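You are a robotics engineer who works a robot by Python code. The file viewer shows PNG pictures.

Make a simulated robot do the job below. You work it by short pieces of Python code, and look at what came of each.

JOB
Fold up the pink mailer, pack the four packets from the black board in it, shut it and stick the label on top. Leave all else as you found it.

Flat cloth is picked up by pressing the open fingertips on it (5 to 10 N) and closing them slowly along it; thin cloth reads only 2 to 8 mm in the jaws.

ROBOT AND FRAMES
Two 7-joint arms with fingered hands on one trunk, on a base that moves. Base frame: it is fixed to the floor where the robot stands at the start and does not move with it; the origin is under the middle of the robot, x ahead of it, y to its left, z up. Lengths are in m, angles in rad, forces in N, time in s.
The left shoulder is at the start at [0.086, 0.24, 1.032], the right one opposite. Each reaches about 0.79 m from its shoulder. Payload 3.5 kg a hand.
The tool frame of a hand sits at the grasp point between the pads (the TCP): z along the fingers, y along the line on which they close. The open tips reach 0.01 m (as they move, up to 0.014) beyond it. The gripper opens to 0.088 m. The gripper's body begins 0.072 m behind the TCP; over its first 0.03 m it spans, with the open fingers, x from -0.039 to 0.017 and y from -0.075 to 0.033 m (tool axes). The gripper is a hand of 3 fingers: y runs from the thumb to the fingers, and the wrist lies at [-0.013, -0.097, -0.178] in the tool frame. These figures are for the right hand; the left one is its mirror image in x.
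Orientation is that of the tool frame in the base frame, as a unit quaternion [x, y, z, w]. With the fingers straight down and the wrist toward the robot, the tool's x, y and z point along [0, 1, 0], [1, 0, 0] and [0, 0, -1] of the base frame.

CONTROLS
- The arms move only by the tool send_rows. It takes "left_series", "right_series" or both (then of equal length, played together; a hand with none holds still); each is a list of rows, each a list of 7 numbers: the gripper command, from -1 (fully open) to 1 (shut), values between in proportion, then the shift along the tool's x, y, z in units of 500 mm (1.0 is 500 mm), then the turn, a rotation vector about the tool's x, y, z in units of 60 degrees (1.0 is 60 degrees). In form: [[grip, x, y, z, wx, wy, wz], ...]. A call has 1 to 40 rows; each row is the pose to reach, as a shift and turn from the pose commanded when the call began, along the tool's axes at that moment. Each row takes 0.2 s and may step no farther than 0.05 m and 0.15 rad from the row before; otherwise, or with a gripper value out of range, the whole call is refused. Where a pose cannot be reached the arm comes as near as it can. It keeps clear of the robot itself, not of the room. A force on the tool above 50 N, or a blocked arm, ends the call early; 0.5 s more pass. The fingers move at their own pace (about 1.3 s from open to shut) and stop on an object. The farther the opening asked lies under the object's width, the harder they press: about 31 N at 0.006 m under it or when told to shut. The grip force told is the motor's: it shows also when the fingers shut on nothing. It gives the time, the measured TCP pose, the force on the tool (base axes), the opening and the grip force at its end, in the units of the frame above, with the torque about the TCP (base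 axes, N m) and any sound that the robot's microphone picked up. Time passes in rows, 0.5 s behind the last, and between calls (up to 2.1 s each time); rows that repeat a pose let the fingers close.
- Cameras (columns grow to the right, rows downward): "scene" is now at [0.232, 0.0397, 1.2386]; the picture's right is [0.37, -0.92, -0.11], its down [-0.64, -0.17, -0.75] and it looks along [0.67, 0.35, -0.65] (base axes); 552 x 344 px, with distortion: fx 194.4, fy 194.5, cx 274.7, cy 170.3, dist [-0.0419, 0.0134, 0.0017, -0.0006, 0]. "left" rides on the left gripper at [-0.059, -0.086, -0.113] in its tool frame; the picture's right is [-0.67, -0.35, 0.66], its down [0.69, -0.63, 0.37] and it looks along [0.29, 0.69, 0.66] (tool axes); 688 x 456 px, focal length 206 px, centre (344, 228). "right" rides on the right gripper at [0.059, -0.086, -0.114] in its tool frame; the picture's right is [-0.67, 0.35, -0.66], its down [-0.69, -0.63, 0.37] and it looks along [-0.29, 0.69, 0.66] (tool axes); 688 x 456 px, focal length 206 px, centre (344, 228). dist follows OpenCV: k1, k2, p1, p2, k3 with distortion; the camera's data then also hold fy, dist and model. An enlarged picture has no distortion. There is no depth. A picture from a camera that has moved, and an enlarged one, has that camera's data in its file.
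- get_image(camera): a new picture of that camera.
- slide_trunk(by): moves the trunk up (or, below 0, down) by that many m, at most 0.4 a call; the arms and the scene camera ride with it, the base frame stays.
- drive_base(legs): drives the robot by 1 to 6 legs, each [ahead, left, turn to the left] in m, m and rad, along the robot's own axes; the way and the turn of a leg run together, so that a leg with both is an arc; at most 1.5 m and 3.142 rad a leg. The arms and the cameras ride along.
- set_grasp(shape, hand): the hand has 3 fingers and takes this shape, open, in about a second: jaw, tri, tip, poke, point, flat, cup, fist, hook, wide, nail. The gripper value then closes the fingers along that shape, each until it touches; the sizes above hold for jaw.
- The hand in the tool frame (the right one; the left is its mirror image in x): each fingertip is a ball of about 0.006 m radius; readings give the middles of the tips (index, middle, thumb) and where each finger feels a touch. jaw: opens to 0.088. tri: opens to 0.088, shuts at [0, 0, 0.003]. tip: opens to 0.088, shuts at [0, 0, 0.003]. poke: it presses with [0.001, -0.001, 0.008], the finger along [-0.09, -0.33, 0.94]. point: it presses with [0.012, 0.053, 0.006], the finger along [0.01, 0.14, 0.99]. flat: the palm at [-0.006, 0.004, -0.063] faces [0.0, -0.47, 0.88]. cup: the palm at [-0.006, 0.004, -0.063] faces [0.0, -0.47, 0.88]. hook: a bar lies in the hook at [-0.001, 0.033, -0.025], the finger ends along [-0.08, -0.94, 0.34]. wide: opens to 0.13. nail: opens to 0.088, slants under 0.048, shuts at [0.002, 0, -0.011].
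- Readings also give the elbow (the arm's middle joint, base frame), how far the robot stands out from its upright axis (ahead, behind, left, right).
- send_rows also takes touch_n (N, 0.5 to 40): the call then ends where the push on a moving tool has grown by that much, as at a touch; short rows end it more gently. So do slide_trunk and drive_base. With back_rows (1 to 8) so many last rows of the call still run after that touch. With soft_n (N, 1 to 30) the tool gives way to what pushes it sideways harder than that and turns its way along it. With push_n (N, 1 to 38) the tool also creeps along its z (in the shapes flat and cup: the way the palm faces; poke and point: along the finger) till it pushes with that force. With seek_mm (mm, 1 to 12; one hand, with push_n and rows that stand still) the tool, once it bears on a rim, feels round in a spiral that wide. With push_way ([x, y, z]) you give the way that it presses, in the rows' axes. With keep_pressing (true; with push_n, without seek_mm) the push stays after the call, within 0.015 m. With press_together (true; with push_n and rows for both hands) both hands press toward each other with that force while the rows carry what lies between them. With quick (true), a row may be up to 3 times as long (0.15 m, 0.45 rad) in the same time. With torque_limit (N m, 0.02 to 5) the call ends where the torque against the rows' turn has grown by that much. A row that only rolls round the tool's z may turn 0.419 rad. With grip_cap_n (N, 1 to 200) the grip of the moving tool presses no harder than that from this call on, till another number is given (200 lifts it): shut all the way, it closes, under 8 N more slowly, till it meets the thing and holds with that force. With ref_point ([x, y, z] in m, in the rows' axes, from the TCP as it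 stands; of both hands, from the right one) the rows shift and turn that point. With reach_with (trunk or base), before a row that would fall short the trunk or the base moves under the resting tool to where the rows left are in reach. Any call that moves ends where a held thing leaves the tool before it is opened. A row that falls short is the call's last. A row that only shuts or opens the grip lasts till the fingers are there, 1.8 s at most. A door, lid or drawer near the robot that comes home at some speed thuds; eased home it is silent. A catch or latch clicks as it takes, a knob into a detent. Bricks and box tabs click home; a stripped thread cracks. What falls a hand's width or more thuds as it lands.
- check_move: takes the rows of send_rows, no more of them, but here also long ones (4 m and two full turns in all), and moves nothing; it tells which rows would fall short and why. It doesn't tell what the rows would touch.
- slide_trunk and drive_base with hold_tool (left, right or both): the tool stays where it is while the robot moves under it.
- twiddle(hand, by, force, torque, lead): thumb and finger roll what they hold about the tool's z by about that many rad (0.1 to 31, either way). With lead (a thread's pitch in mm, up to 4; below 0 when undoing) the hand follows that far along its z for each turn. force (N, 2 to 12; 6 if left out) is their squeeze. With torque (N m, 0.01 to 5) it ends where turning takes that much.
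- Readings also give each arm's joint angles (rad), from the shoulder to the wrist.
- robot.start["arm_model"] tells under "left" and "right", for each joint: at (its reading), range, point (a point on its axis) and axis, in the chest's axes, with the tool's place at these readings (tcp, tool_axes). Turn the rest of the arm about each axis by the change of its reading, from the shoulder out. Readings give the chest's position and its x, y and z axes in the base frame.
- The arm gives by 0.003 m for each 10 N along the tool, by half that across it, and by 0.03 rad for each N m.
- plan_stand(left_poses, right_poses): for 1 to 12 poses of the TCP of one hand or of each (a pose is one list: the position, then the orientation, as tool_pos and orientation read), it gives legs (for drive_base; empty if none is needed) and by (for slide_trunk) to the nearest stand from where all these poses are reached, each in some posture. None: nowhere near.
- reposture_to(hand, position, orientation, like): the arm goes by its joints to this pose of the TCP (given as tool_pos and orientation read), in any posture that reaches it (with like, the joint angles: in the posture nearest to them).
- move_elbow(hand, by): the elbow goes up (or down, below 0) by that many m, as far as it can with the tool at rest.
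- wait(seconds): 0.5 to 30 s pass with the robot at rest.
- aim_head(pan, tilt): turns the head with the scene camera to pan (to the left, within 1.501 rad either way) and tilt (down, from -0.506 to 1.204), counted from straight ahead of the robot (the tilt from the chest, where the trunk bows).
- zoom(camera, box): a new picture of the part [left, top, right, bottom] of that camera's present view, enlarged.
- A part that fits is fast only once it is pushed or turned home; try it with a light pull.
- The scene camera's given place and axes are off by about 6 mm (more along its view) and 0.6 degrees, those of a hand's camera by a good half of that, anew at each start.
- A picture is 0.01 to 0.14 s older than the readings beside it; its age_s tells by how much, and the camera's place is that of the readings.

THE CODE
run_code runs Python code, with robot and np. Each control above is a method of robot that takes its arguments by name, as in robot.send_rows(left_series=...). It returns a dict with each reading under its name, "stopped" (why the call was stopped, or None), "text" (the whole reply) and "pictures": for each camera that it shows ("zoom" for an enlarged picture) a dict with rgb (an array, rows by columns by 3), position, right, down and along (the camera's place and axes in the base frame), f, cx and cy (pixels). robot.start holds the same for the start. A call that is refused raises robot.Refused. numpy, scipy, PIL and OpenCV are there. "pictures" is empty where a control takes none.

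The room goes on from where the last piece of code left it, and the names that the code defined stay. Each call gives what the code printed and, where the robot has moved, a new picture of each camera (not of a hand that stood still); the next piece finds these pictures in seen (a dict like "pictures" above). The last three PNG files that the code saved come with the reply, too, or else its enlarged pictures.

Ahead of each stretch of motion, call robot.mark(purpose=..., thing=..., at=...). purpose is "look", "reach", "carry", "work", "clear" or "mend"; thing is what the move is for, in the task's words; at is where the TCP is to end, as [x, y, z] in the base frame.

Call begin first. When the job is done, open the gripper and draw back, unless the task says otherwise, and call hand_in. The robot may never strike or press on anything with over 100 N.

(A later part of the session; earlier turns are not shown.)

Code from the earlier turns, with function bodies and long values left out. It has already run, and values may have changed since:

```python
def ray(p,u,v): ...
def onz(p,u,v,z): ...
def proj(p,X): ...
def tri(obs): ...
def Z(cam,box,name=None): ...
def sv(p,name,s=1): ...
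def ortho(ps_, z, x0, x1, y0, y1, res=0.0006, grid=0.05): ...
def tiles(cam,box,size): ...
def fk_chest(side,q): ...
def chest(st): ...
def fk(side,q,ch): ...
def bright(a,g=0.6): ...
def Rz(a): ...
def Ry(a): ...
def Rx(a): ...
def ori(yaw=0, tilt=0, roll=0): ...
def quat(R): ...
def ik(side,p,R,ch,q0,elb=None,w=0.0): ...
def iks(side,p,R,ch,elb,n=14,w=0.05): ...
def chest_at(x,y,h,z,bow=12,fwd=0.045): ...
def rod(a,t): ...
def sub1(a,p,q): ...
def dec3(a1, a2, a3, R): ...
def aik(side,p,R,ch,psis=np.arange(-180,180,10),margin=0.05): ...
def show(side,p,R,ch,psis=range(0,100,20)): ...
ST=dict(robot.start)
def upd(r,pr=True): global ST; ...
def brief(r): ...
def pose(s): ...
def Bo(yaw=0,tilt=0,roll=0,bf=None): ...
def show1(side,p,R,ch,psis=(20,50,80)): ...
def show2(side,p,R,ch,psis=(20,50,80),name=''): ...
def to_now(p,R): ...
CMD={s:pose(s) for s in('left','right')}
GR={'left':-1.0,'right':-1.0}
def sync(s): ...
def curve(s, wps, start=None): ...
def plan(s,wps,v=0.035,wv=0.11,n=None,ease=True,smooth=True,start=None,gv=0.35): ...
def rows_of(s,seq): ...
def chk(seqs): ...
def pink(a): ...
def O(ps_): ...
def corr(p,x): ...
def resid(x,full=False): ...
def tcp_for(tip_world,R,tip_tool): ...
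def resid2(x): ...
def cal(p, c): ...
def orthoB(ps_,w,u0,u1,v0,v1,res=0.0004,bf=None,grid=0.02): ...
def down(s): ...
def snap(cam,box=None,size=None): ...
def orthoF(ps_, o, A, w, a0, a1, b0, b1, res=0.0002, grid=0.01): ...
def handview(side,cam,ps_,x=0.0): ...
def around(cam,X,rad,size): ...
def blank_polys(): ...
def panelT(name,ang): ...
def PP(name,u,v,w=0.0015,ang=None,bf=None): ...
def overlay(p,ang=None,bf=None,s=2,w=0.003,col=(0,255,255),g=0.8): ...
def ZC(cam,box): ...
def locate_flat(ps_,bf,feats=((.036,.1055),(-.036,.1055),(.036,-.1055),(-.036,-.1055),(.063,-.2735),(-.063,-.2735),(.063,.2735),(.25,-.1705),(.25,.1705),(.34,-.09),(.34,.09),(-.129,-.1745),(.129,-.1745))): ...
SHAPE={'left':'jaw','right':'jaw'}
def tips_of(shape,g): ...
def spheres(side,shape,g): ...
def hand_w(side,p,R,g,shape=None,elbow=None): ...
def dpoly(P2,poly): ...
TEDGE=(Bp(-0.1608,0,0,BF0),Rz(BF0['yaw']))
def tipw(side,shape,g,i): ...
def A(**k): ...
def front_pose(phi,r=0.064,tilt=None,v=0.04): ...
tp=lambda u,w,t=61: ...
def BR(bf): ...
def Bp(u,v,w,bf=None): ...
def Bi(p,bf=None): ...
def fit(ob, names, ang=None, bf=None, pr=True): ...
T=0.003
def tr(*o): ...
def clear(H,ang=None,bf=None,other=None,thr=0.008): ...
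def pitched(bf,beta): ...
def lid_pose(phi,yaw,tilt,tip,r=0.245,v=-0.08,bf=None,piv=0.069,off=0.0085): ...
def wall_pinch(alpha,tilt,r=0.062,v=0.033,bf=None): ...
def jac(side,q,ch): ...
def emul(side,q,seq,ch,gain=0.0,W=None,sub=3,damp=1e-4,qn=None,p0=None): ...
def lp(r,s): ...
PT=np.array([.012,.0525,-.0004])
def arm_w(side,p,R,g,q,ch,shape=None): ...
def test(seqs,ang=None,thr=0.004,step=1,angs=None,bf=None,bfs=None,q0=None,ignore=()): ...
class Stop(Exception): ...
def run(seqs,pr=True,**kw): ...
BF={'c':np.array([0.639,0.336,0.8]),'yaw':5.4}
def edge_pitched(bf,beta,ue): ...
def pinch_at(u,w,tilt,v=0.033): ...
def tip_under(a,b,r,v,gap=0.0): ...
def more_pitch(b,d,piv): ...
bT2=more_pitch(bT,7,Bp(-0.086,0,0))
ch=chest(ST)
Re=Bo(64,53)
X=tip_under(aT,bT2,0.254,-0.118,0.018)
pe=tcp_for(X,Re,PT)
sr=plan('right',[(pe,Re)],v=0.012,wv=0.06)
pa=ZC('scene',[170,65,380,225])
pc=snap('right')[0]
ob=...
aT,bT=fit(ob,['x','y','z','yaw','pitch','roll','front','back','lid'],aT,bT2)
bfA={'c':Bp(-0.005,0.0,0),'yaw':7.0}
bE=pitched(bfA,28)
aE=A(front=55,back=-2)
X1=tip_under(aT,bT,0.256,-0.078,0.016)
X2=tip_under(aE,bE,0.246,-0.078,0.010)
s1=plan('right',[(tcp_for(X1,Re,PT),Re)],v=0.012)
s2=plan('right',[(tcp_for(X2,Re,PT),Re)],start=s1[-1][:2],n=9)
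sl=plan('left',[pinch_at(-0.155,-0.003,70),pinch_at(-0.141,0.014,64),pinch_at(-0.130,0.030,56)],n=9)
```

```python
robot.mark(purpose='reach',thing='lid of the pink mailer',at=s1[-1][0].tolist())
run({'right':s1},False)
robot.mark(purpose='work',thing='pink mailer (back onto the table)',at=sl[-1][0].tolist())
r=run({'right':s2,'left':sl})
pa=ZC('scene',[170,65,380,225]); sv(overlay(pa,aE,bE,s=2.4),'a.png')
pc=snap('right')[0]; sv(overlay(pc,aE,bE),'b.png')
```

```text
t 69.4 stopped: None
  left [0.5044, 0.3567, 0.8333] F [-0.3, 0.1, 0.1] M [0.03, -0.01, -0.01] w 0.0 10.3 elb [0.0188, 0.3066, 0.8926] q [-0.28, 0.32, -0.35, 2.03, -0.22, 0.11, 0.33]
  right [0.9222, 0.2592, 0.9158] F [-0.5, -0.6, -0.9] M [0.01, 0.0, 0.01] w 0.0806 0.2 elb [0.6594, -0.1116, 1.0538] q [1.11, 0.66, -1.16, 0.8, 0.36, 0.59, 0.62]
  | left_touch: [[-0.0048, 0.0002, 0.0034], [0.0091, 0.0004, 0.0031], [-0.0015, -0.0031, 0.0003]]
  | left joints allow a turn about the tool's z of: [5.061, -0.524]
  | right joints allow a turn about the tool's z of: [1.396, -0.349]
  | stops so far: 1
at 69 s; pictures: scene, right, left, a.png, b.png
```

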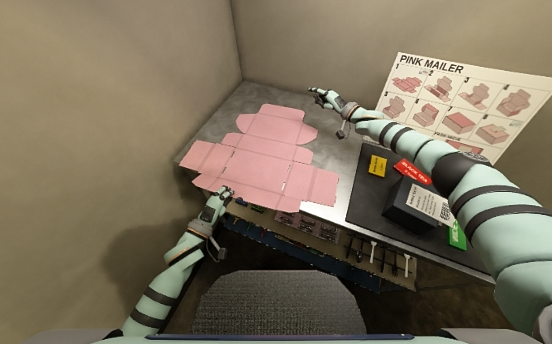

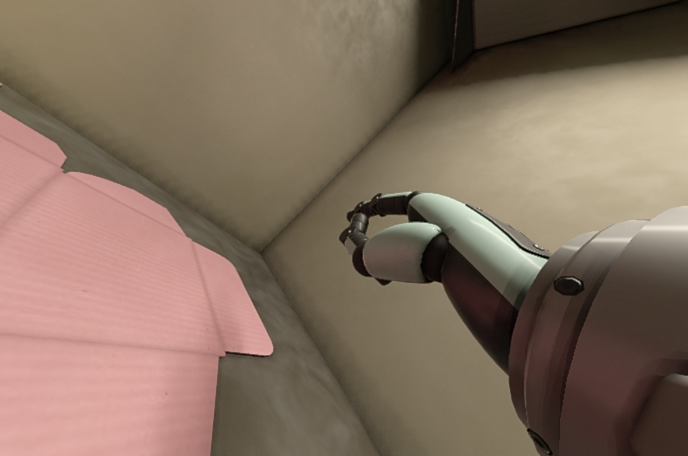

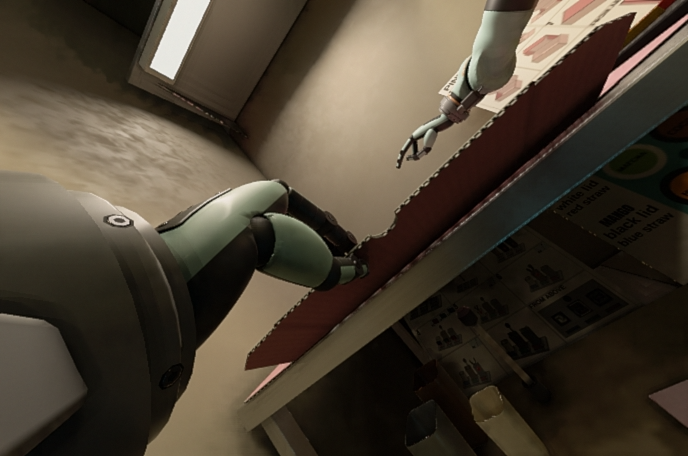

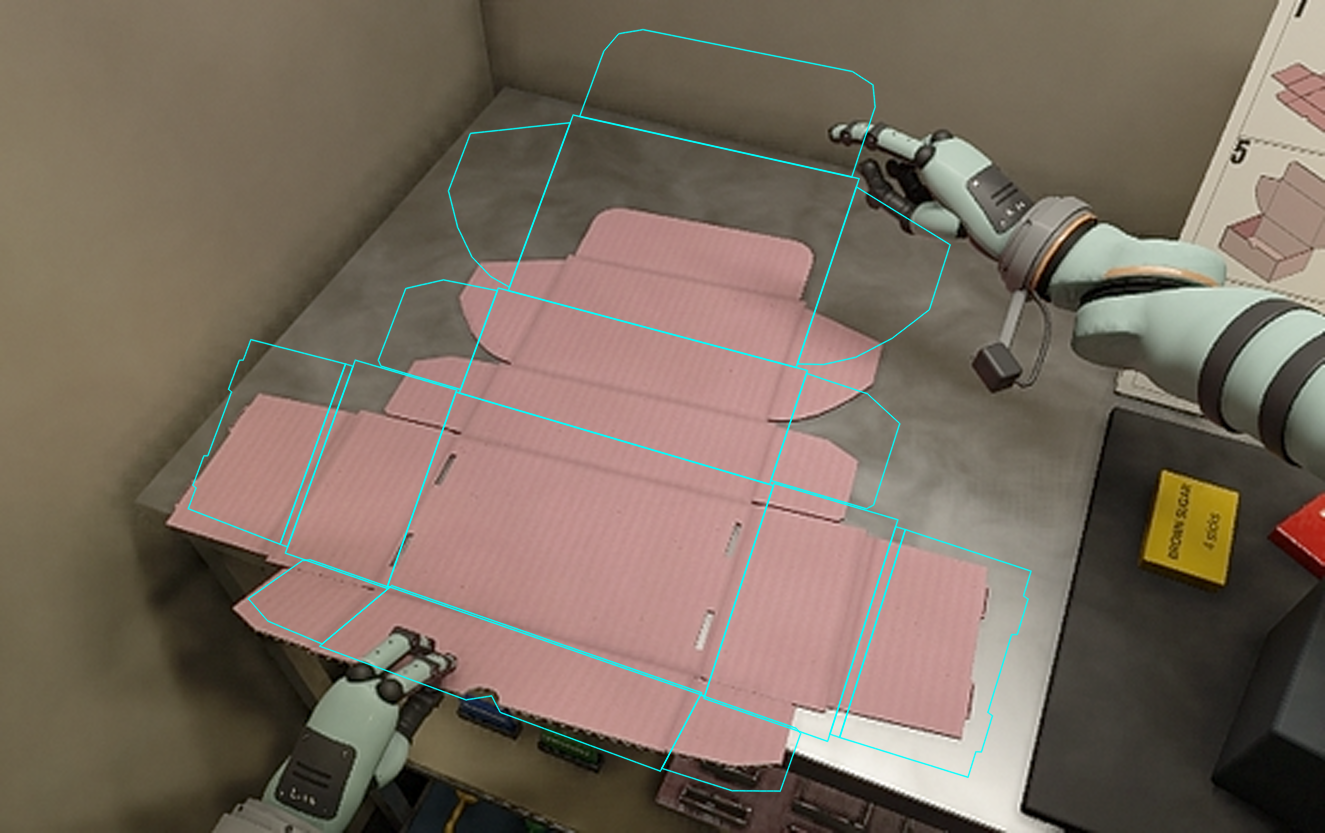

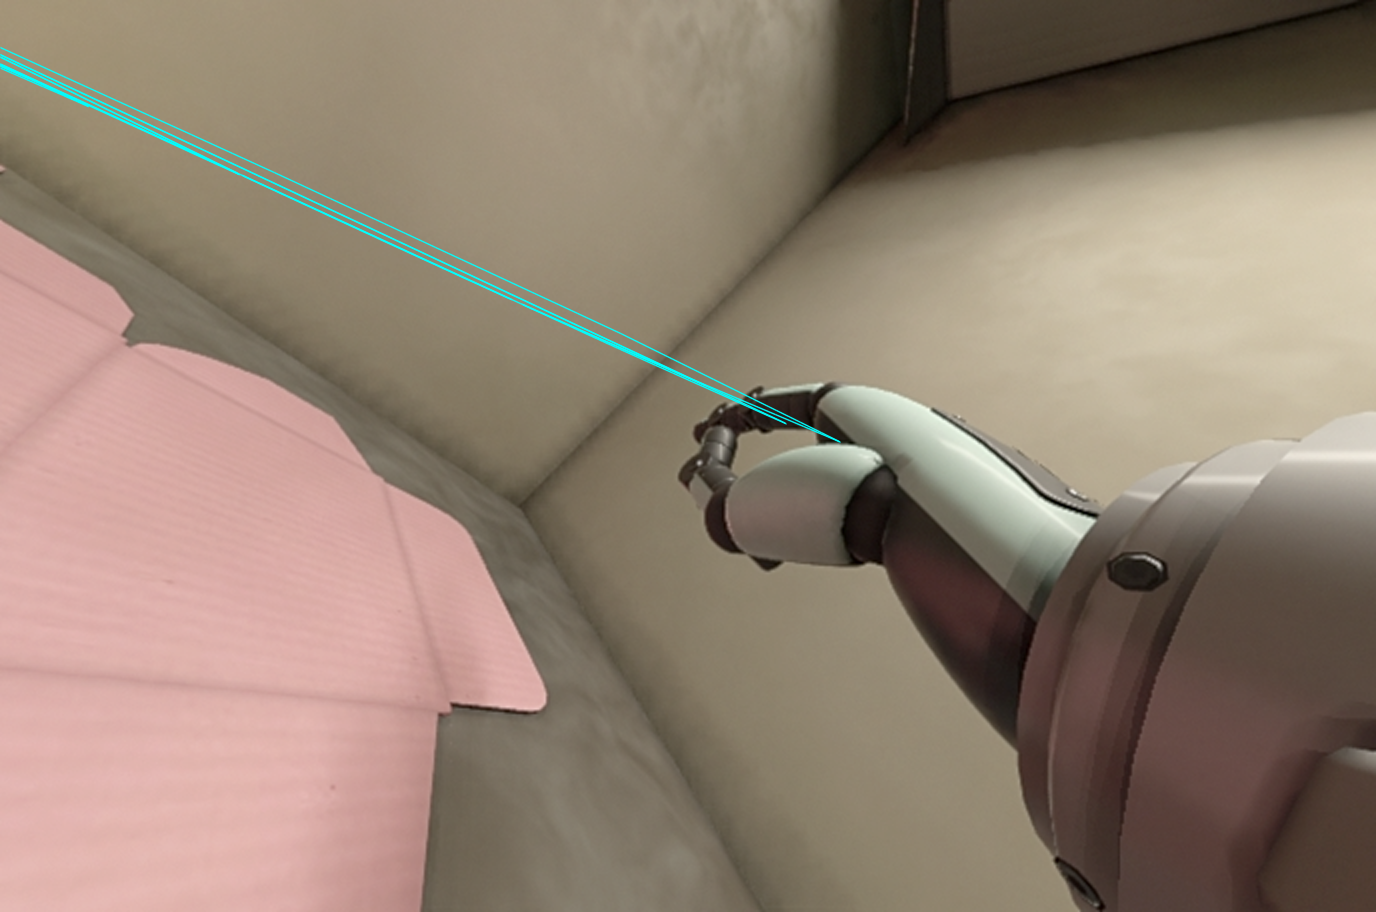

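```python
ob=[(pa,2.4,'inL',-.0635,.2735,T,166,522),(pa,2.4,'inL',.0635,.2735,T,258,394),(pa,2.4,'inR',.0635,-.2735,T,988,567),(pa,2.4,'inR',-.0635,-.2735,T,961,737),
(pa,2.4,'earBL',.129,.1745,T,415,361),(pa,2.4,'dustL',.25,.1705,T,479,262),(pa,2.4,'lid',.28,-.102,T,807,301),(pa,2.4,'dustR',.25,-.1705,T,882,346),(pa,2.4,'base',.069,-.1095,T,752,501),(pa,2.4,'base',.069,.1095,T,461,432),(pa,2.4,'earFL',-.129,.1745,T,233,608),(pa,2.4,'earFR',-.129,-.1745,T,783,762),
(pc,2,'lid',.28,-.097,T,452,704)]
aF,bF=fit(ob,['x','y','z','yaw','pitch','front'],A(front=35),{'c':BF['c'].copy(),'yaw':12.})
TF={'c':np.array([0.639,0.336,0.8]),'yaw':5.4}
X=CMD['left'][0]+CMD['left'][1]@[0,0,.003]; print('pinch in blank',Bi(X,bF),'in table frame',Bi(X,TF))
print('flap corners',Bi(PP('inL',.0635,.2765,0,aF,bF),TF),Bi(PP('inL',-.0635,.2765,0,aF,bF),TF),'wall at',Bi(TEDGE[0]+TEDGE[1]@[0,0.33,0],TF))
```

```text
{'front': 26.6} {'c': array([0.634, 0.347, 0.803]), 'yaw': np.float64(11.1418), 'pitch': np.float64(0.11)} res mm [0.3 1.7 0.5 1.2 0.8 1.5 1.7 1.6 1.8 1.8 0.5 0.3 4.5]
pinch in blank [-0.124  0.034  0.027] in table frame [-0.13   0.033  0.03 ]
flap corners [0.032 0.293 0.003] [-0.094  0.28   0.003] wall at [-0.086  0.325  0.   ]
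at 69 s; pictures: none, as the robot has not moved
```

```python
def panel_R(name,a,b): return BR(b)@panelT(name,a)[0]
def tuck_pinch(a,b,yw=72,tl=52,r=0.243,v=-0.080,lag=0):
    R=panel_R('tuck',a,b)@Ry(lag)@ori(yw,tl);return tcp_for(PP('tuck',0.069+r,v,0.0015,a,b),R,[0,0,.003]),R
bG=edge_pitched({'c':Bp(-0.04,0.012,0,TF),'yaw':12.},28,-0.046); aG=A(front=15,back=-1)
ch=chest(ST)
for yw,tl in((60,55),(68,52),(75,52),(68,62)):
    p_,R_=tuck_pinch(aG,bG,yw,tl); q=emul('right',ST['right_joint angles'],plan('right',[(p_,R_)]),ch,sub=2)[-1]
    print(yw,tl,p_,q.round(1),np.linalg.norm(fk('right',q,ch)[0]-p_).round(3),clear(arm_w('right',p_,R_,0.2,q,ch,'jaw'),aG,bG,thr=0.010))
# whole swing
bS={'c':Bp(-0.008,0,0,TF),'yaw':5.4}
for lagk in(0,0.3):
    p0,R0=tuck_pinch(aG,bG,68,55)
    q0=emul('right',ST['right_joint angles'],plan('right',[(p0,R0)]),ch,sub=2)[-1]
    phis=np.arange(40,171,5.);wp=[tuck_pinch(A(back=f),bS,68+(f-40)*0.1,55,lag=(f-40)*lagk) for f in phis]
    Q=emul('right',q0,plan('right',[wp[0]],start=(p0,R0)),ch,sub=2)[-1]
    Q=emul('right',Q,wp,ch,sub=3)
    for f,q,(p_,R_) in list(zip(phis,Q,wp))[::3]+[(phis[-1],Q[-1],wp[-1])]:
        print(lagk,f,q.round(1),fk('right',q,ch)[2][3].round(2),np.linalg.norm(fk('right',q,ch)[0]-p_).round(3),{k:v for k,v in clear(arm_w('right',p_,R_,0.9,q,ch,'jaw'),A(back=f,front=25),bS,thr=0.006).items() if '2-tuck' not in k})
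```

```text
60 55 [0.879 0.32  0.967] [ 1.1  0.5 -0.9  0.8  0.2  0.7  0.1] 0.0 {'thumb2-lid': 9, 'thumb2-tuck': 7, 'thumb1-dustR': 2, 'thumb2-dustR': 6, 'flange-dustR': 9, 'cam-dustR': 2}
68 52 [0.879 0.32  0.967] [ 1.2  0.5 -1.1  0.8  0.2  0.8  0.2] 0.0 {'thumb2-tuck': 7, 'cam-dustR': 7}
75 52 [0.879 0.32  0.967] [ 1.3  0.5 -1.3  0.5  0.1  1.   0.3] 0.0 {'thumb2-tuck': 8}
68 62 [0.879 0.32  0.966] [ 1.2  0.3 -1.2  0.2  0.1  1.3  0.1] 0.002 {'thumb1-dustR': 7}
0 40.0 [ 1.   0.6 -1.   0.8  0.1  0.9 -0.1] [ 0.65 -0.11  1.03] 0.0 {}
0 55.0 [ 0.9  0.7 -0.9  1.2  0.1  0.7 -0.3] [ 0.65 -0.15  1.02] 0.0 {}
0 70.0 [ 0.8  0.8 -0.8  1.5  0.1  0.6 -0.5] [ 0.64 -0.19  1.01] 0.0 {}
0 85.0 [ 0.7  0.8 -0.8  1.7 -0.   0.5 -0.7] [ 0.63 -0.21  1.  ] 0.0 {}
0 100.0 [ 0.7  0.8 -0.8  1.9 -0.1  0.4 -0.8] [ 0.61 -0.22  0.99] 0.0 {}
0 115.0 [ 0.6  0.8 -0.8  2.  -0.3  0.3 -1. ] [ 0.59 -0.23  0.97] 0.0 {}
0 130.0 [ 0.5  0.7 -0.9  2.1 -0.5  0.3 -1.2] [ 0.57 -0.24  0.95] 0.0 {}
0 145.0 [ 0.4  0.7 -1.   2.  -0.7  0.3 -1.4] [ 0.54 -0.24  0.93] 0.0 {}
0 160.0 [ 0.3  0.6 -1.   1.9 -0.8  0.3 -1.7] [ 0.5  -0.24  0.91] 0.0 {}
0 170.0 [ 0.2  0.5 -0.9  1.8 -0.9  0.4 -2. ] [ 0.47 -0.24  0.89] 0.0 {}
0.3 40.0 [ 1.   0.6 -1.   0.8  0.1  0.9 -0.1] [ 0.65 -0.11  1.03] 0.0 {}
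0.3 55.0 [ 0.9  0.7 -0.9  1.2  0.2  0.7 -0.3] [ 0.65 -0.16  1.02] 0.0 {}
0.3 70.0 [ 0.8  0.8 -0.8  1.5  0.1  0.5 -0.4] [ 0.64 -0.19  1.02] 0.0 {}
0.3 85.0 [ 0.7  0.8 -0.8  1.8  0.1  0.4 -0.5] [ 0.62 -0.21  1.  ] 0.0 {}
0.3 100.0 [ 0.6  0.8 -0.8  2.   0.   0.3 -0.6] [ 0.6  -0.23  0.98] 0.0 {}
0.3 115.0 [ 0.5  0.8 -0.8  2.1 -0.1  0.2 -0.8] [ 0.58 -0.24  0.96] 0.0 {}
0.3 130.0 [ 0.4  0.7 -0.9  2.1 -0.3  0.2 -0.9] [ 0.55 -0.24  0.94] 0.0 {}
0.3 145.0 [ 0.3  0.6 -1.   2.1 -0.4  0.2 -1.1] [ 0.52 -0.25  0.92] 0.0 {}
0.3 160.0 [ 0.2  0.6 -1.   1.9 -0.6  0.4 -1.4] [ 0.48 -0.25  0.9 ] 0.0 {}
0.3 170.0 [ 0.1  0.5 -1.   1.8 -0.7  0.5 -1.6] [ 0.45 -0.24  0.89] 0.0 {}
at 69 s; pictures: none, as the robot has not moved
```

```python
pW,RW=tuck_pinch(aG,bG,64,52,r=0.25,v=-0.145)
SHAPE['right']='jaw'
sr=plan('right',[(pW,RW,-0.2)])
GR['right']=-1
for be in(3,10,18,24,30,36): print(be,clear(hand_w('right',pW,RW,-0.2),aG,edge_pitched({'c':Bp(-0.04*min(1,be/15),0.012,0,TF),'yaw':12.},be,-0.046),thr=0.02))
test({'right':sr},aF,bf=bF,thr=0.01)
BF=TF
def pinch_at(u,w,tilt,v=0.033,yaw=0): R=Bo(yaw,tilt);return tcp_for(Bp(u,v,w),R,[0,0,.003]),R
sl=plan('left',[pinch_at(-0.152,0.016,62,0.036),pinch_at(-0.166,-0.001,69,0.039),pinch_at(-0.169,-0.019,73,0.040)],v=0.008)
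test({'left':sl},aF,bf=bF,ignore=('front',))
robot.mark(purpose='mend',thing='lid of the pink mailer',at=pW.tolist())
upd(robot.set_grasp(shape='jaw',hand='right'),False)
run({'right':sr},False)
robot.mark(purpose='mend',thing='pink mailer (tip its lid end up)',at=sl[-1][0].tolist())
r=run({'left':sl+[sl[-1]]})
pa=ZC('scene',[165,60,375,225]); sv(overlay(pa,aG,bG,s=2.4),'a.png')
pc=snap('right')[0]; sv(overlay(pc,aG,bG),'b.png')
```

```text
3 {}
10 {}
18 {}
24 {}
30 {}
36 {}
near: {}
  right n 6 end q [ 1.05  0.72 -1.02  0.97  0.21  0.74  0.2 ] elbow [ 0.66 -0.14  1.05] limit margin 0.78 j 4 max dq 0.1 elb zmin 1.05
near: {}
  left n 10 end q [-0.31  0.22 -0.27  1.61 -0.38  0.92  0.01] elbow [0.03 0.28 0.89] limit margin 0.5 j 4 max dq 0.11 elb zmin 0.89
t 74.4 stopped: None
  left [0.4623, 0.3591, 0.7837] F [0.1, -0.3, 2.9] M [0.03, -0.17, 0.02] w 0.0 10.1 elb [0.0259, 0.2784, 0.8857] q [-0.3, 0.22, -0.27, 1.61, -0.38, 0.94, -0.01]
  right [0.8988, 0.257, 0.9708] F [-0.9, -0.4, -0.1] M [0.03, 0.0, 0.02] w 0.054 0.0 elb [0.6616, -0.1386, 1.0503] q [1.04, 0.72, -1.01, 0.97, 0.2, 0.74, 0.2]
  | left_touch: [[-0.0055, 0.0, 0.0052], [0.0048, 0.0023, 0.0089], [0.0004, -0.0063, -0.002]]
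  | left joints allow a turn about the tool's z of: [1.92, -0.524]
  | stops so far: 1
at 75 s; pictures: scene, right, left, a.png, b.png
```

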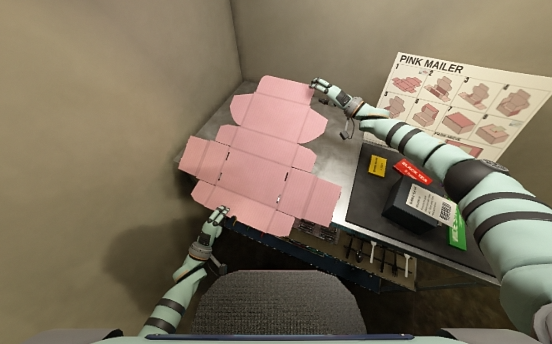

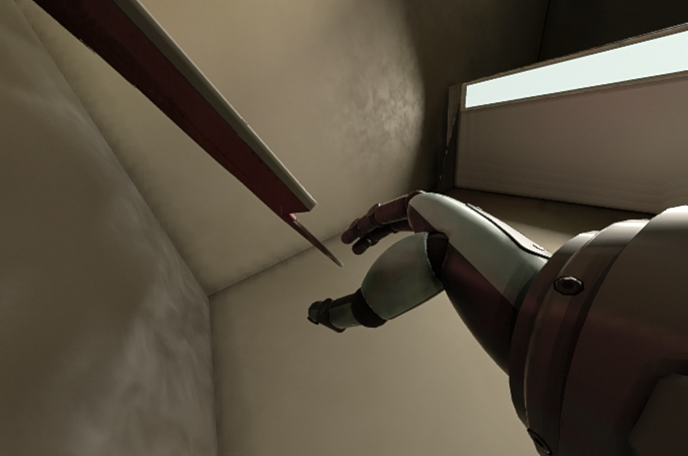

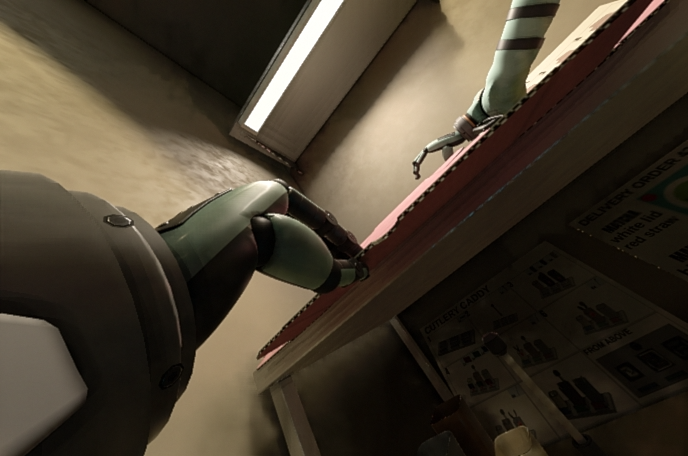

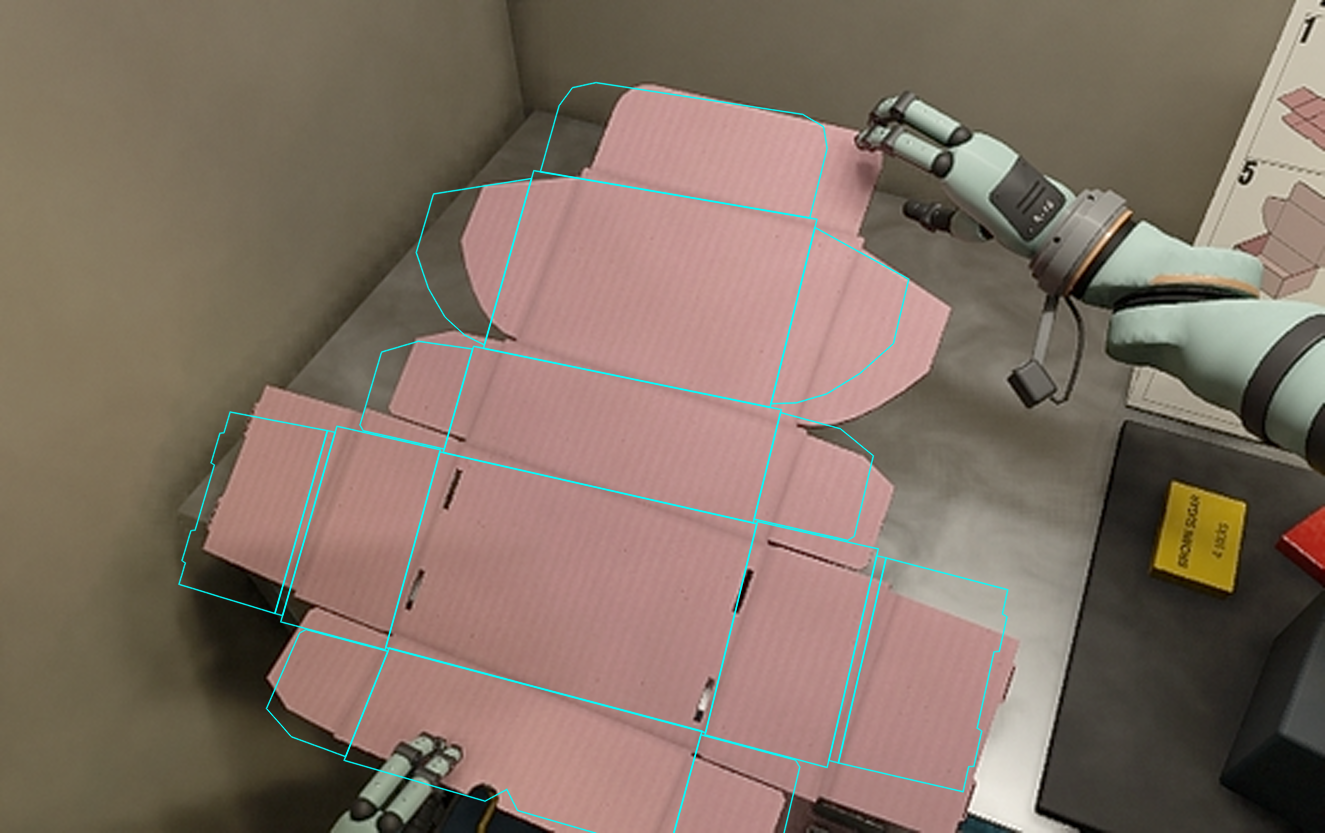

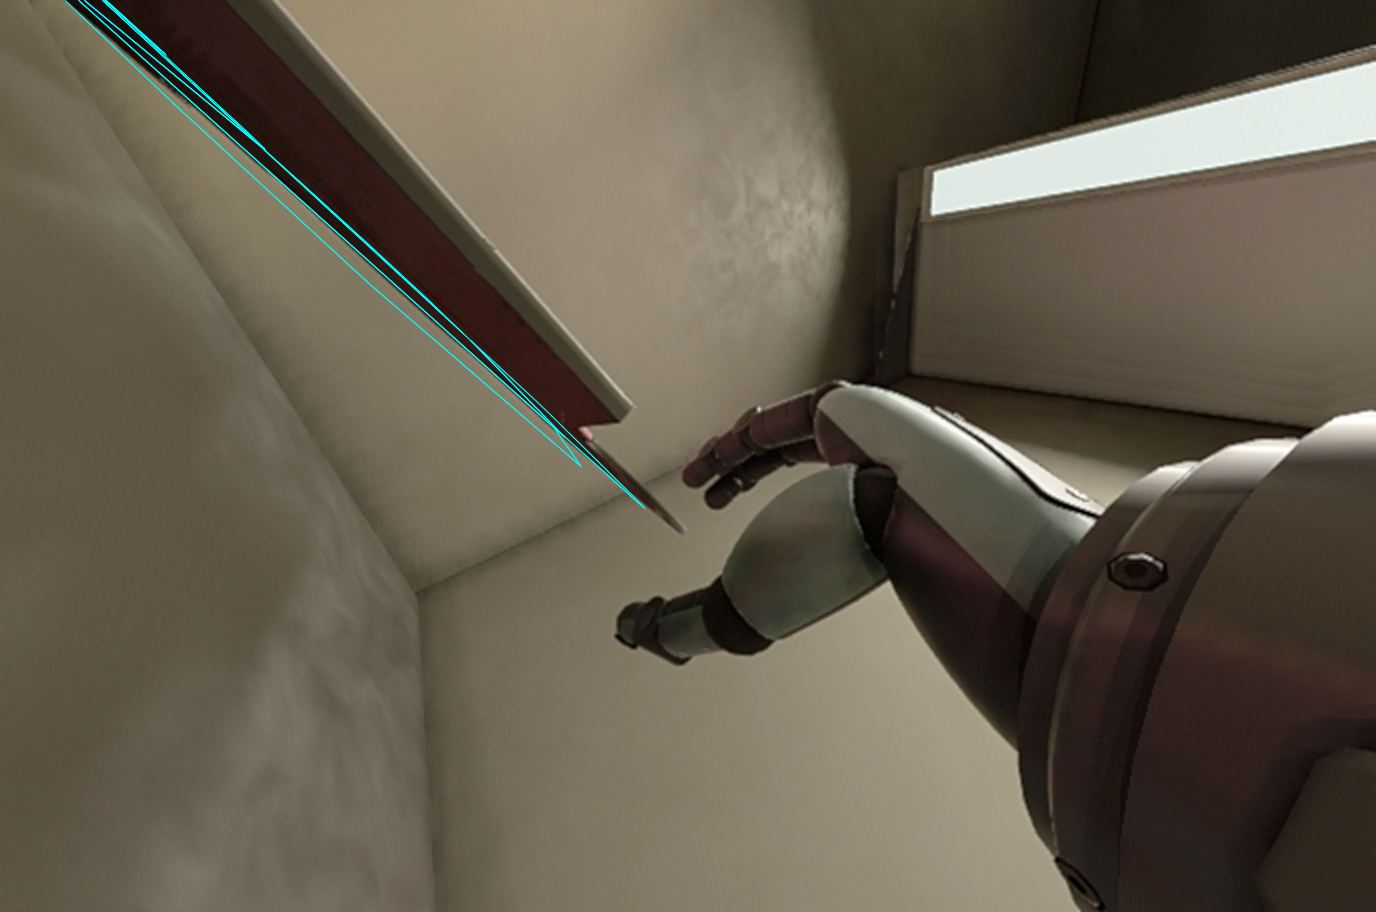

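```python
ob=[(pa,2.4,'inL',-.0635,.2735,T,203,547),(pa,2.4,'inL',.0635,.2735,T,268,386),(pa,2.4,'inR',.0635,-.2735,T,1020,640),
(pa,2.4,'earBL',.129,.1745,T,417,339),(pa,2.4,'dustL',.25,.1705,T,484,185),(pa,2.4,'lid',.28,-.102,T,865,238),(pa,2.4,'lid',.28,.102,T,584,170),(pa,2.4,'dustR',.25,-.1705,T,951,307),(pa,2.4,'base',-.069,-.1095,T,692,754),(pa,2.4,'base',-.069,.1095,T,392,632),(pa,2.4,'base',.069,.1095,T,466,439),(pa,2.4,'base',.069,-.1095,T,768,541),(pa,2.4,'earFL',-.129,.1745,T,267,679),
(pc,2,'dustR',.25,-.1705,T,633,407),(pc,2,'lid',.28,-.102,T,588,428)]
aT,bT=fit(ob,['x','y','z','yaw','pitch','roll','front','back','lid'],aG,{**bG,'yaw':5.})
X=CMD['left'][0]+CMD['left'][1]@[0,0,.003]; R_,t_=panelT('front',aT); print('left pinch on wall',(Bi(X,bT)-t_)@R_)
p1,R1=tuck_pinch(aT,bT,68,56,r=0.243,v=-0.078)
sr=plan('right',[(p1,R1,0.3)],v=0.012,wv=0.05)
test({'right':sr},aT,bf=bT,thr=0.008)
```

```text
{'front': 16.2, 'back': -0.1, 'lid': -0.4} {'c': array([0.592, 0.337, 0.825]), 'yaw': np.float64(5.3163), 'pitch': np.float64(-27.2246), 'roll': np.float64(-0.1372)} res mm [1.9 0.9 1.3 0.6 0.5 1.8 0.5 0.8 2.8 0.8 3.1 2.1 0.6 0.8 2.2]
left pinch on wall [-0.13   0.035 -0.   ]
near: {'r:thumb2-tuck': (6, 4), 'r:cam-dustR': (8, 4)}
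  right n 5 end q [ 0.98  0.66 -0.92  1.07  0.25  0.61  0.1 ] elbow [ 0.65 -0.14  1.03] limit margin 0.95 j 4 max dq 0.03 elb zmin 1.03
at 75 s; pictures: none, as the robot has not moved
```

```python
robot.mark(purpose='reach',thing='lid of the pink mailer',at=p1.tolist())
run({'right':sr},False)
r=run({'right':[(p1,R1,1)]*3},grip_cap_n=7); print(r['right_fingertips'])
```

```text
t 77.9 stopped: None
  left [0.4621, 0.359, 0.7838] F [-1.0, -0.2, 1.9] M [0.13, -0.18, -0.03] w 0.0005 10.2 elb [0.0259, 0.2784, 0.8857] q [-0.3, 0.22, -0.27, 1.61, -0.38, 0.93, -0.01]
  right [0.8738, 0.2828, 0.9693] F [-0.3, 0.0, -0.4] M [0.18, -0.07, 0.13] w 0.0075 7.2 elb [0.6496, -0.1312, 1.0282] q [0.99, 0.66, -0.92, 1.05, 0.23, 0.64, 0.11]
  | left_mean force: [-0.95, -0.74, 2.73]
  | left_touch: [[-0.0059, -0.0001, 0.0038], [0.012, 0.0019, 0.009], [0.0009, -0.0059, -0.003]]
  | right_mean force: [0.07, -0.01, 0.0]
  | right_touch: [[0.0052, 0.0047, 0.0058], [-0.0088, 0.0058, 0.0062], [0.001, -0.0132, -0.0171]]
  | right joints allow a turn about the tool's z of: [1.222, -3.142]
  | stops so far: 1
[[0.005, 0.0069, 0.0042], [-0.01, 0.0079, 0.0031], [0.0003, -0.0098, 0.0013]]
at 78 s; pictures: scene, right
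```

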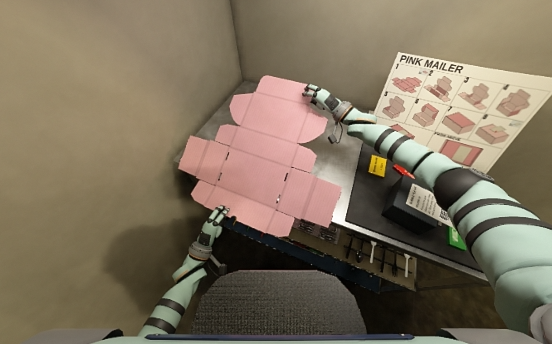

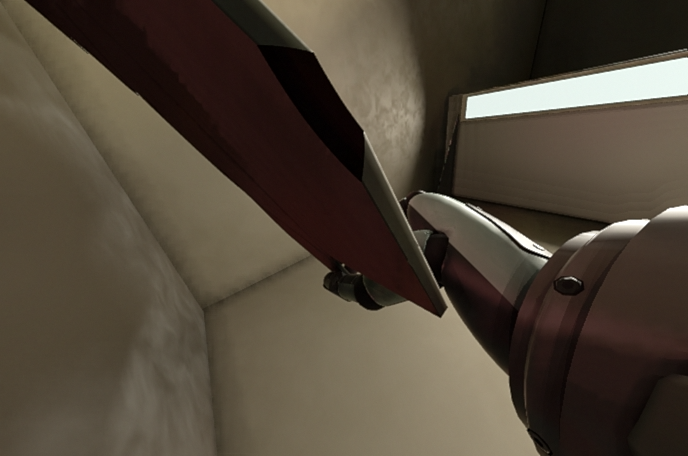

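```python
bS={'c':Bp(-0.004,0.002,0,TF),'yaw':5.3}; bE=pitched(bS,29); aE=A(front=30,back=-1)
p2,R2=tuck_pinch(aE,bE,70,64,r=0.243,v=-0.079)
sr=plan('right',[(p2,R2,1)],n=9)
sl=plan('left',[pinch_at(-0.157,-0.004,73,0.038),pinch_at(-0.145,0.007,71,0.037),pinch_at(-0.133,0.014,68,0.036)],n=9)
test({'right':sr},aE,bf=bE,thr=0.008,ignore=('tuck','lid','dust')); print(clear(hand_w('right',p2,R2,0.9),aE,bE,thr=0.012)); chk({'right':sr,'left':sl})
```

```text
near: {'r:wrist-card': (14, 8)}
  right n 9 end q [ 1.14  0.52 -1.02  0.57  0.07  1.13  0.09] elbow [ 0.65 -0.07  1.05] limit margin 0.53 j 4 max dq 0.09 elb zmin 1.03
{'thumb1-lid': 12, 'thumb2-lid': 11, 'index2-tuck': 0, 'middle2-tuck': 0, 'thumb1-tuck': 11, 'thumb2-tuck': -1, 'thumb1-dustR': 9, 'wrist-card': 14}
check: 9 every row is in reach
left fingertips at the last pose, as now bent (base frame): [[0.504, 0.355, 0.819], [0.504, 0.37, 0.819], [0.499, 0.36, 0.808]]
right fingertips at the last pose, as now bent (base frame): [[0.9, 0.289, 0.987], [0.912, 0.284, 0.995], [0.908, 0.28, 0.974]]
at 78 s; pictures: scene
```

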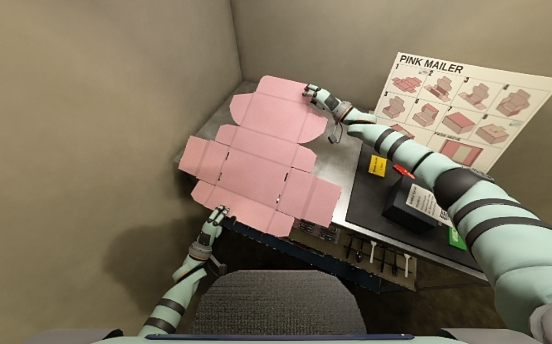

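```python
robot.mark(purpose='carry',thing='pink mailer',at=p2.tolist())
r=run({'right':sr,'left':sl},grip_cap_n=5); print(r['right_fingertips'])
pa=ZC('scene',[165,55,375,225]); sv(overlay(pa,aE,bE,s=2.4),'a.png')
```

```text
t 80.2 stopped: None
  left [0.4988, 0.359, 0.8159] F [-1.5, 0.4, -0.3] M [0.04, -0.02, 0.01] w 0.0011 6.0 elb [0.0317, 0.2862, 0.8847] q [-0.28, 0.23, -0.3, 1.79, -0.32, 0.58, 0.13]
  right [0.9053, 0.282, 0.9842] F [0.8, -0.5, -0.5] M [0.04, 0.0, 0.02] w 0.0072 4.9 elb [0.6548, -0.0727, 1.0495] q [1.14, 0.52, -1.01, 0.57, 0.06, 1.13, 0.08]
  | left_touch: [[-0.0045, -0.0015, 0.0036], [0.0095, -0.0005, 0.0036], [0.0001, -0.0053, 0.0008]]
  | right_touch: [[0.0053, 0.0027, 0.0054], -, [-0.0008, -0.0126, -0.0188]]
  | left joints allow a turn about the tool's z of: [1.745, -0.698]
  | right joints allow a turn about the tool's z of: [1.396, -0.175]
  | stops so far: 1
[[0.0048, 0.0051, 0.0026], [-0.009, 0.0074, 0.0031], [0.0004, -0.0098, 0.0023]]
at 80 s; pictures: scene, right, left, a.png
```

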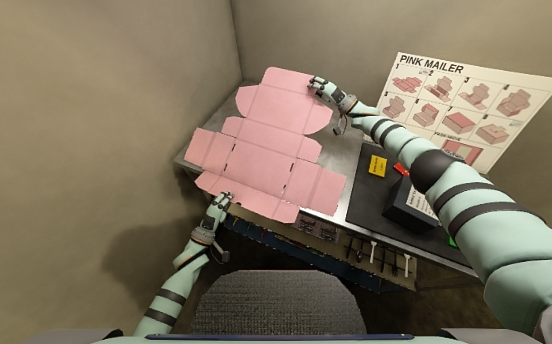

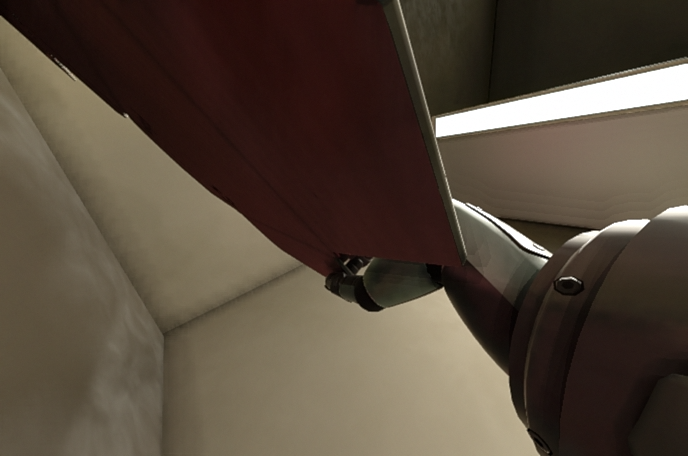

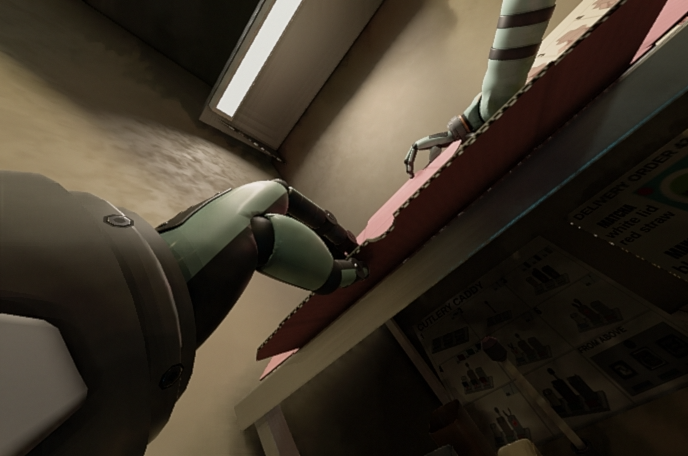

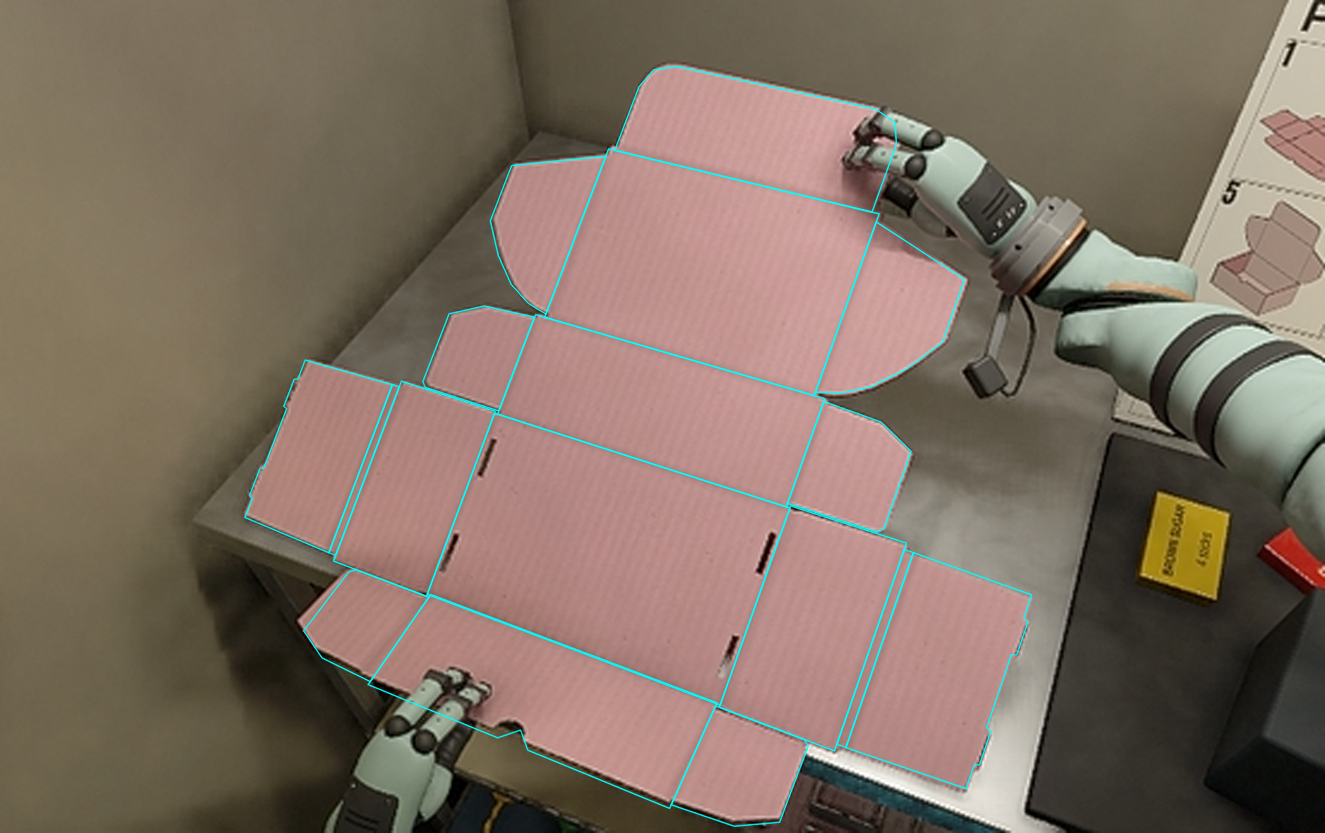

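```python
MT={'left':np.array([0.0087,0.002,0.003]),'right':np.array([-0.0087,0.002,0.003])}
RH=Bo(0,12,0,bS)
def press_pose(beta,u=0.012,v=0.055,gap=0.0):
    return tcp_for(Bp(u,v,0.009+gap,pitched(bS,beta)),RH,MT['left']),RH
p0,R0=CMD['left']; GR['left']=0.9
back=R0@np.array([0,0,-1.])
sl=[(p0,R0,0.35)]*2+plan('left',[(p0+Rz(5.4)@[-0.032,0,0.004],R0,0.35),(p0+Rz(5.4)@[-0.025,0.005,0.055],Bo(0,50),0.6),(*press_pose(29,gap=0.035),1),(*press_pose(29,gap=0.003),1)],start=(p0,R0))
sl=[(p,R,g if i>4 else 0.35) for i,(p,R,g) in enumerate(sl)]
test({'left':sl},A(front=38,back=-1),bf=bE,thr=0.005)
ts=np.linspace(0,1,13)[1:]; be=29*(1-ts); lw=29+ts*24
sr2=[(*tuck_pinch(A(back=l-b),pitched(bS,b),70,64+6*t,r=0.243,v=-0.079),1) for b,l,t in zip(be,lw,ts)]
sl2=[(*press_pose(b,gap=0.0),1) for b in be]
Q=test({'right':sr2},angs=[A(back=l-b,front=35) for b,l in zip(be,lw)],bfs=[pitched(bS,b) for b in be],thr=0.008,ignore=('2-tuck',))
```

```text
near: {'l:index2-base': (2, 14), 'l:middle2-base': (2, 14)}
  left n 15 end q [ 0.5   0.46 -0.47  1.91  0.72 -1.37  0.76] elbow [0.22 0.44 0.92] limit margin 0.18 j 4 max dq 0.29 elb zmin 0.88
near: {'r:wrist-card': (14, 2), 'r:thumb1-dustR': (6, 11)}
  right n 12 end q [ 1.08  0.53 -0.99  0.65 -0.11  1.41 -0.43] elbow [ 0.65 -0.09  1.03] limit margin 0.53 j 4 max dq 0.04 elb zmin 1.03
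at 80 s; pictures: none, as the robot has not moved
```

```python
robot.mark(purpose='reach',thing='base of the pink mailer',at=sl[-1][0].tolist())
r=run({'left':sl},grip_cap_n=200); print(r['left_fingertips'])
sv(overlay(ZC('scene',[165,55,375,225]),aE,bE,s=2.4),'a.png')
```

```text
t 84.9 stopped: None
  left [0.6236, 0.383, 0.8525] F [0.6, 0.3, 0.1] M [0.0, -0.01, 0.0] w 0.0001 31.2 elb [0.2215, 0.4438, 0.9207] q [0.5, 0.46, -0.48, 1.92, 0.72, -1.38, 0.77]
  right [0.9066, 0.2825, 0.9838] F [0.3, -0.4, -2.1] M [0.05, -0.02, 0.02] w 0.004 5.4 elb [0.6548, -0.0754, 1.0485] q [1.14, 0.52, -1.01, 0.58, 0.07, 1.13, 0.08]
  | right_touch: [[0.0051, 0.0021, 0.0035], [-0.0085, 0.0018, 0.0052], [0.0018, -0.0106, -0.0173]]
  | left joints allow a turn about the tool's z of: [4.712, -1.047]
  | stops so far: 1
[[-0.0049, -0.001, 0.0013], [0.0096, 0.0019, 0.0024], [0.0024, 0.0047, -0.0012]]
at 85 s; pictures: scene, right, left, a.png
```

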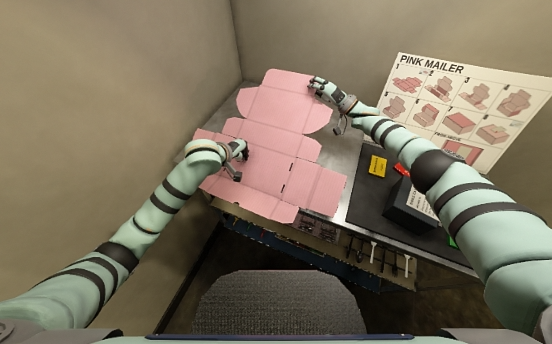

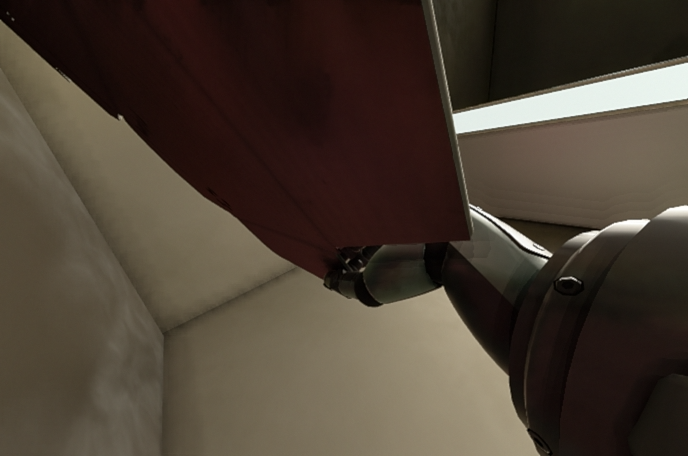

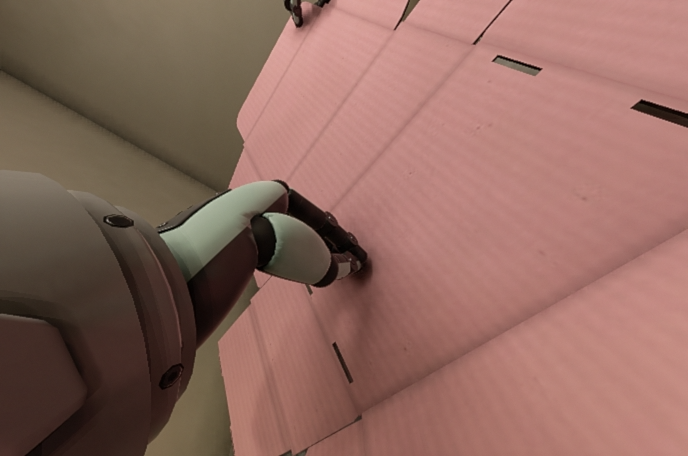

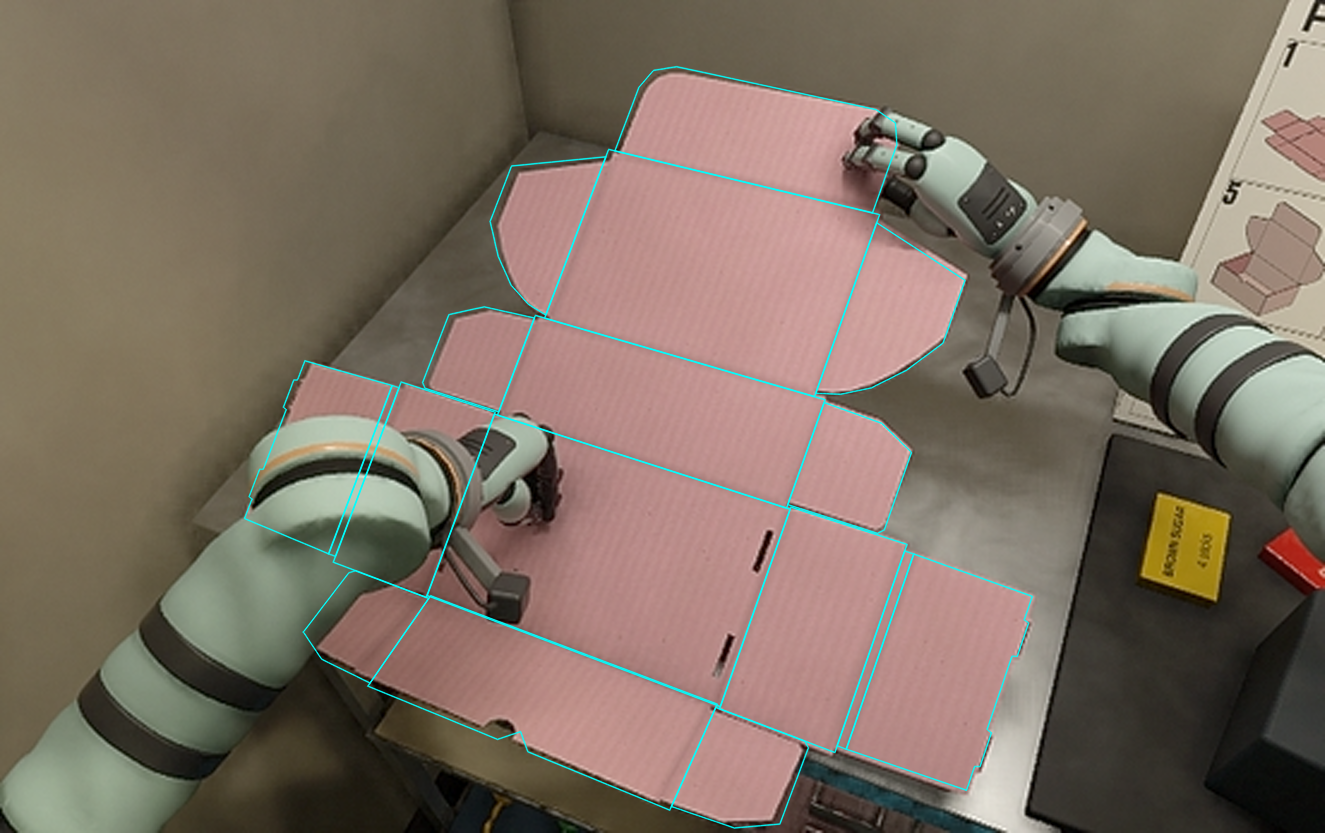

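```python
robot.mark(purpose='work',thing='back wall of the pink mailer',at=sr2[-1][0].tolist())
r=run({'left':sl2+[sl2[-1]]*2,'right':sr2}); print(r['right_fingertips'])
BF=bS
pa=ZC('scene',[165,45,375,225]); sv(overlay(pa,A(back=53,front=38),s=2.4),'a.png')
sv(overlay(cal(r['pictures']['left'],'left') if 'left' in r['pictures'] else snap('left')[0],A(back=53,front=38)),'b.png')
```

```text
t 87.8 stopped: None
  left [0.639, 0.3855, 0.814] F [-0.7, 1.7, 4.0] M [0.0, 0.05, 0.0] w 0.0001 31.6 elb [0.224, 0.4337, 0.9167] q [0.5, 0.44, -0.52, 1.77, 0.62, -1.21, 0.7]
  right [0.8569, 0.2771, 0.9957] F [2.1, -0.6, -0.3] M [0.07, 0.01, 0.04] w 0.0025 5.1 elb [0.6498, -0.0876, 1.0353] q [1.08, 0.53, -0.98, 0.65, -0.11, 1.41, -0.42]
  | left_mean force: [-0.23, 1.14, 3.82]
  | right_mean force: [1.47, -1.44, -0.77]
  | right_touch: [[0.0033, 0.0002, 0.0051], -, [-0.0008, -0.0037, -0.0004]]
  | left joints allow a turn about the tool's z of: [4.712, -1.047]
  | right joints allow a turn about the tool's z of: [2.094, -6.283]
  | stops so far: 1
[[0.0049, 0.0037, 0.003], [-0.0098, 0.0061, 0.0023], [0.0001, -0.0087, 0.0029]]
at 88 s; pictures: scene, right, left, a.png, b.png
```

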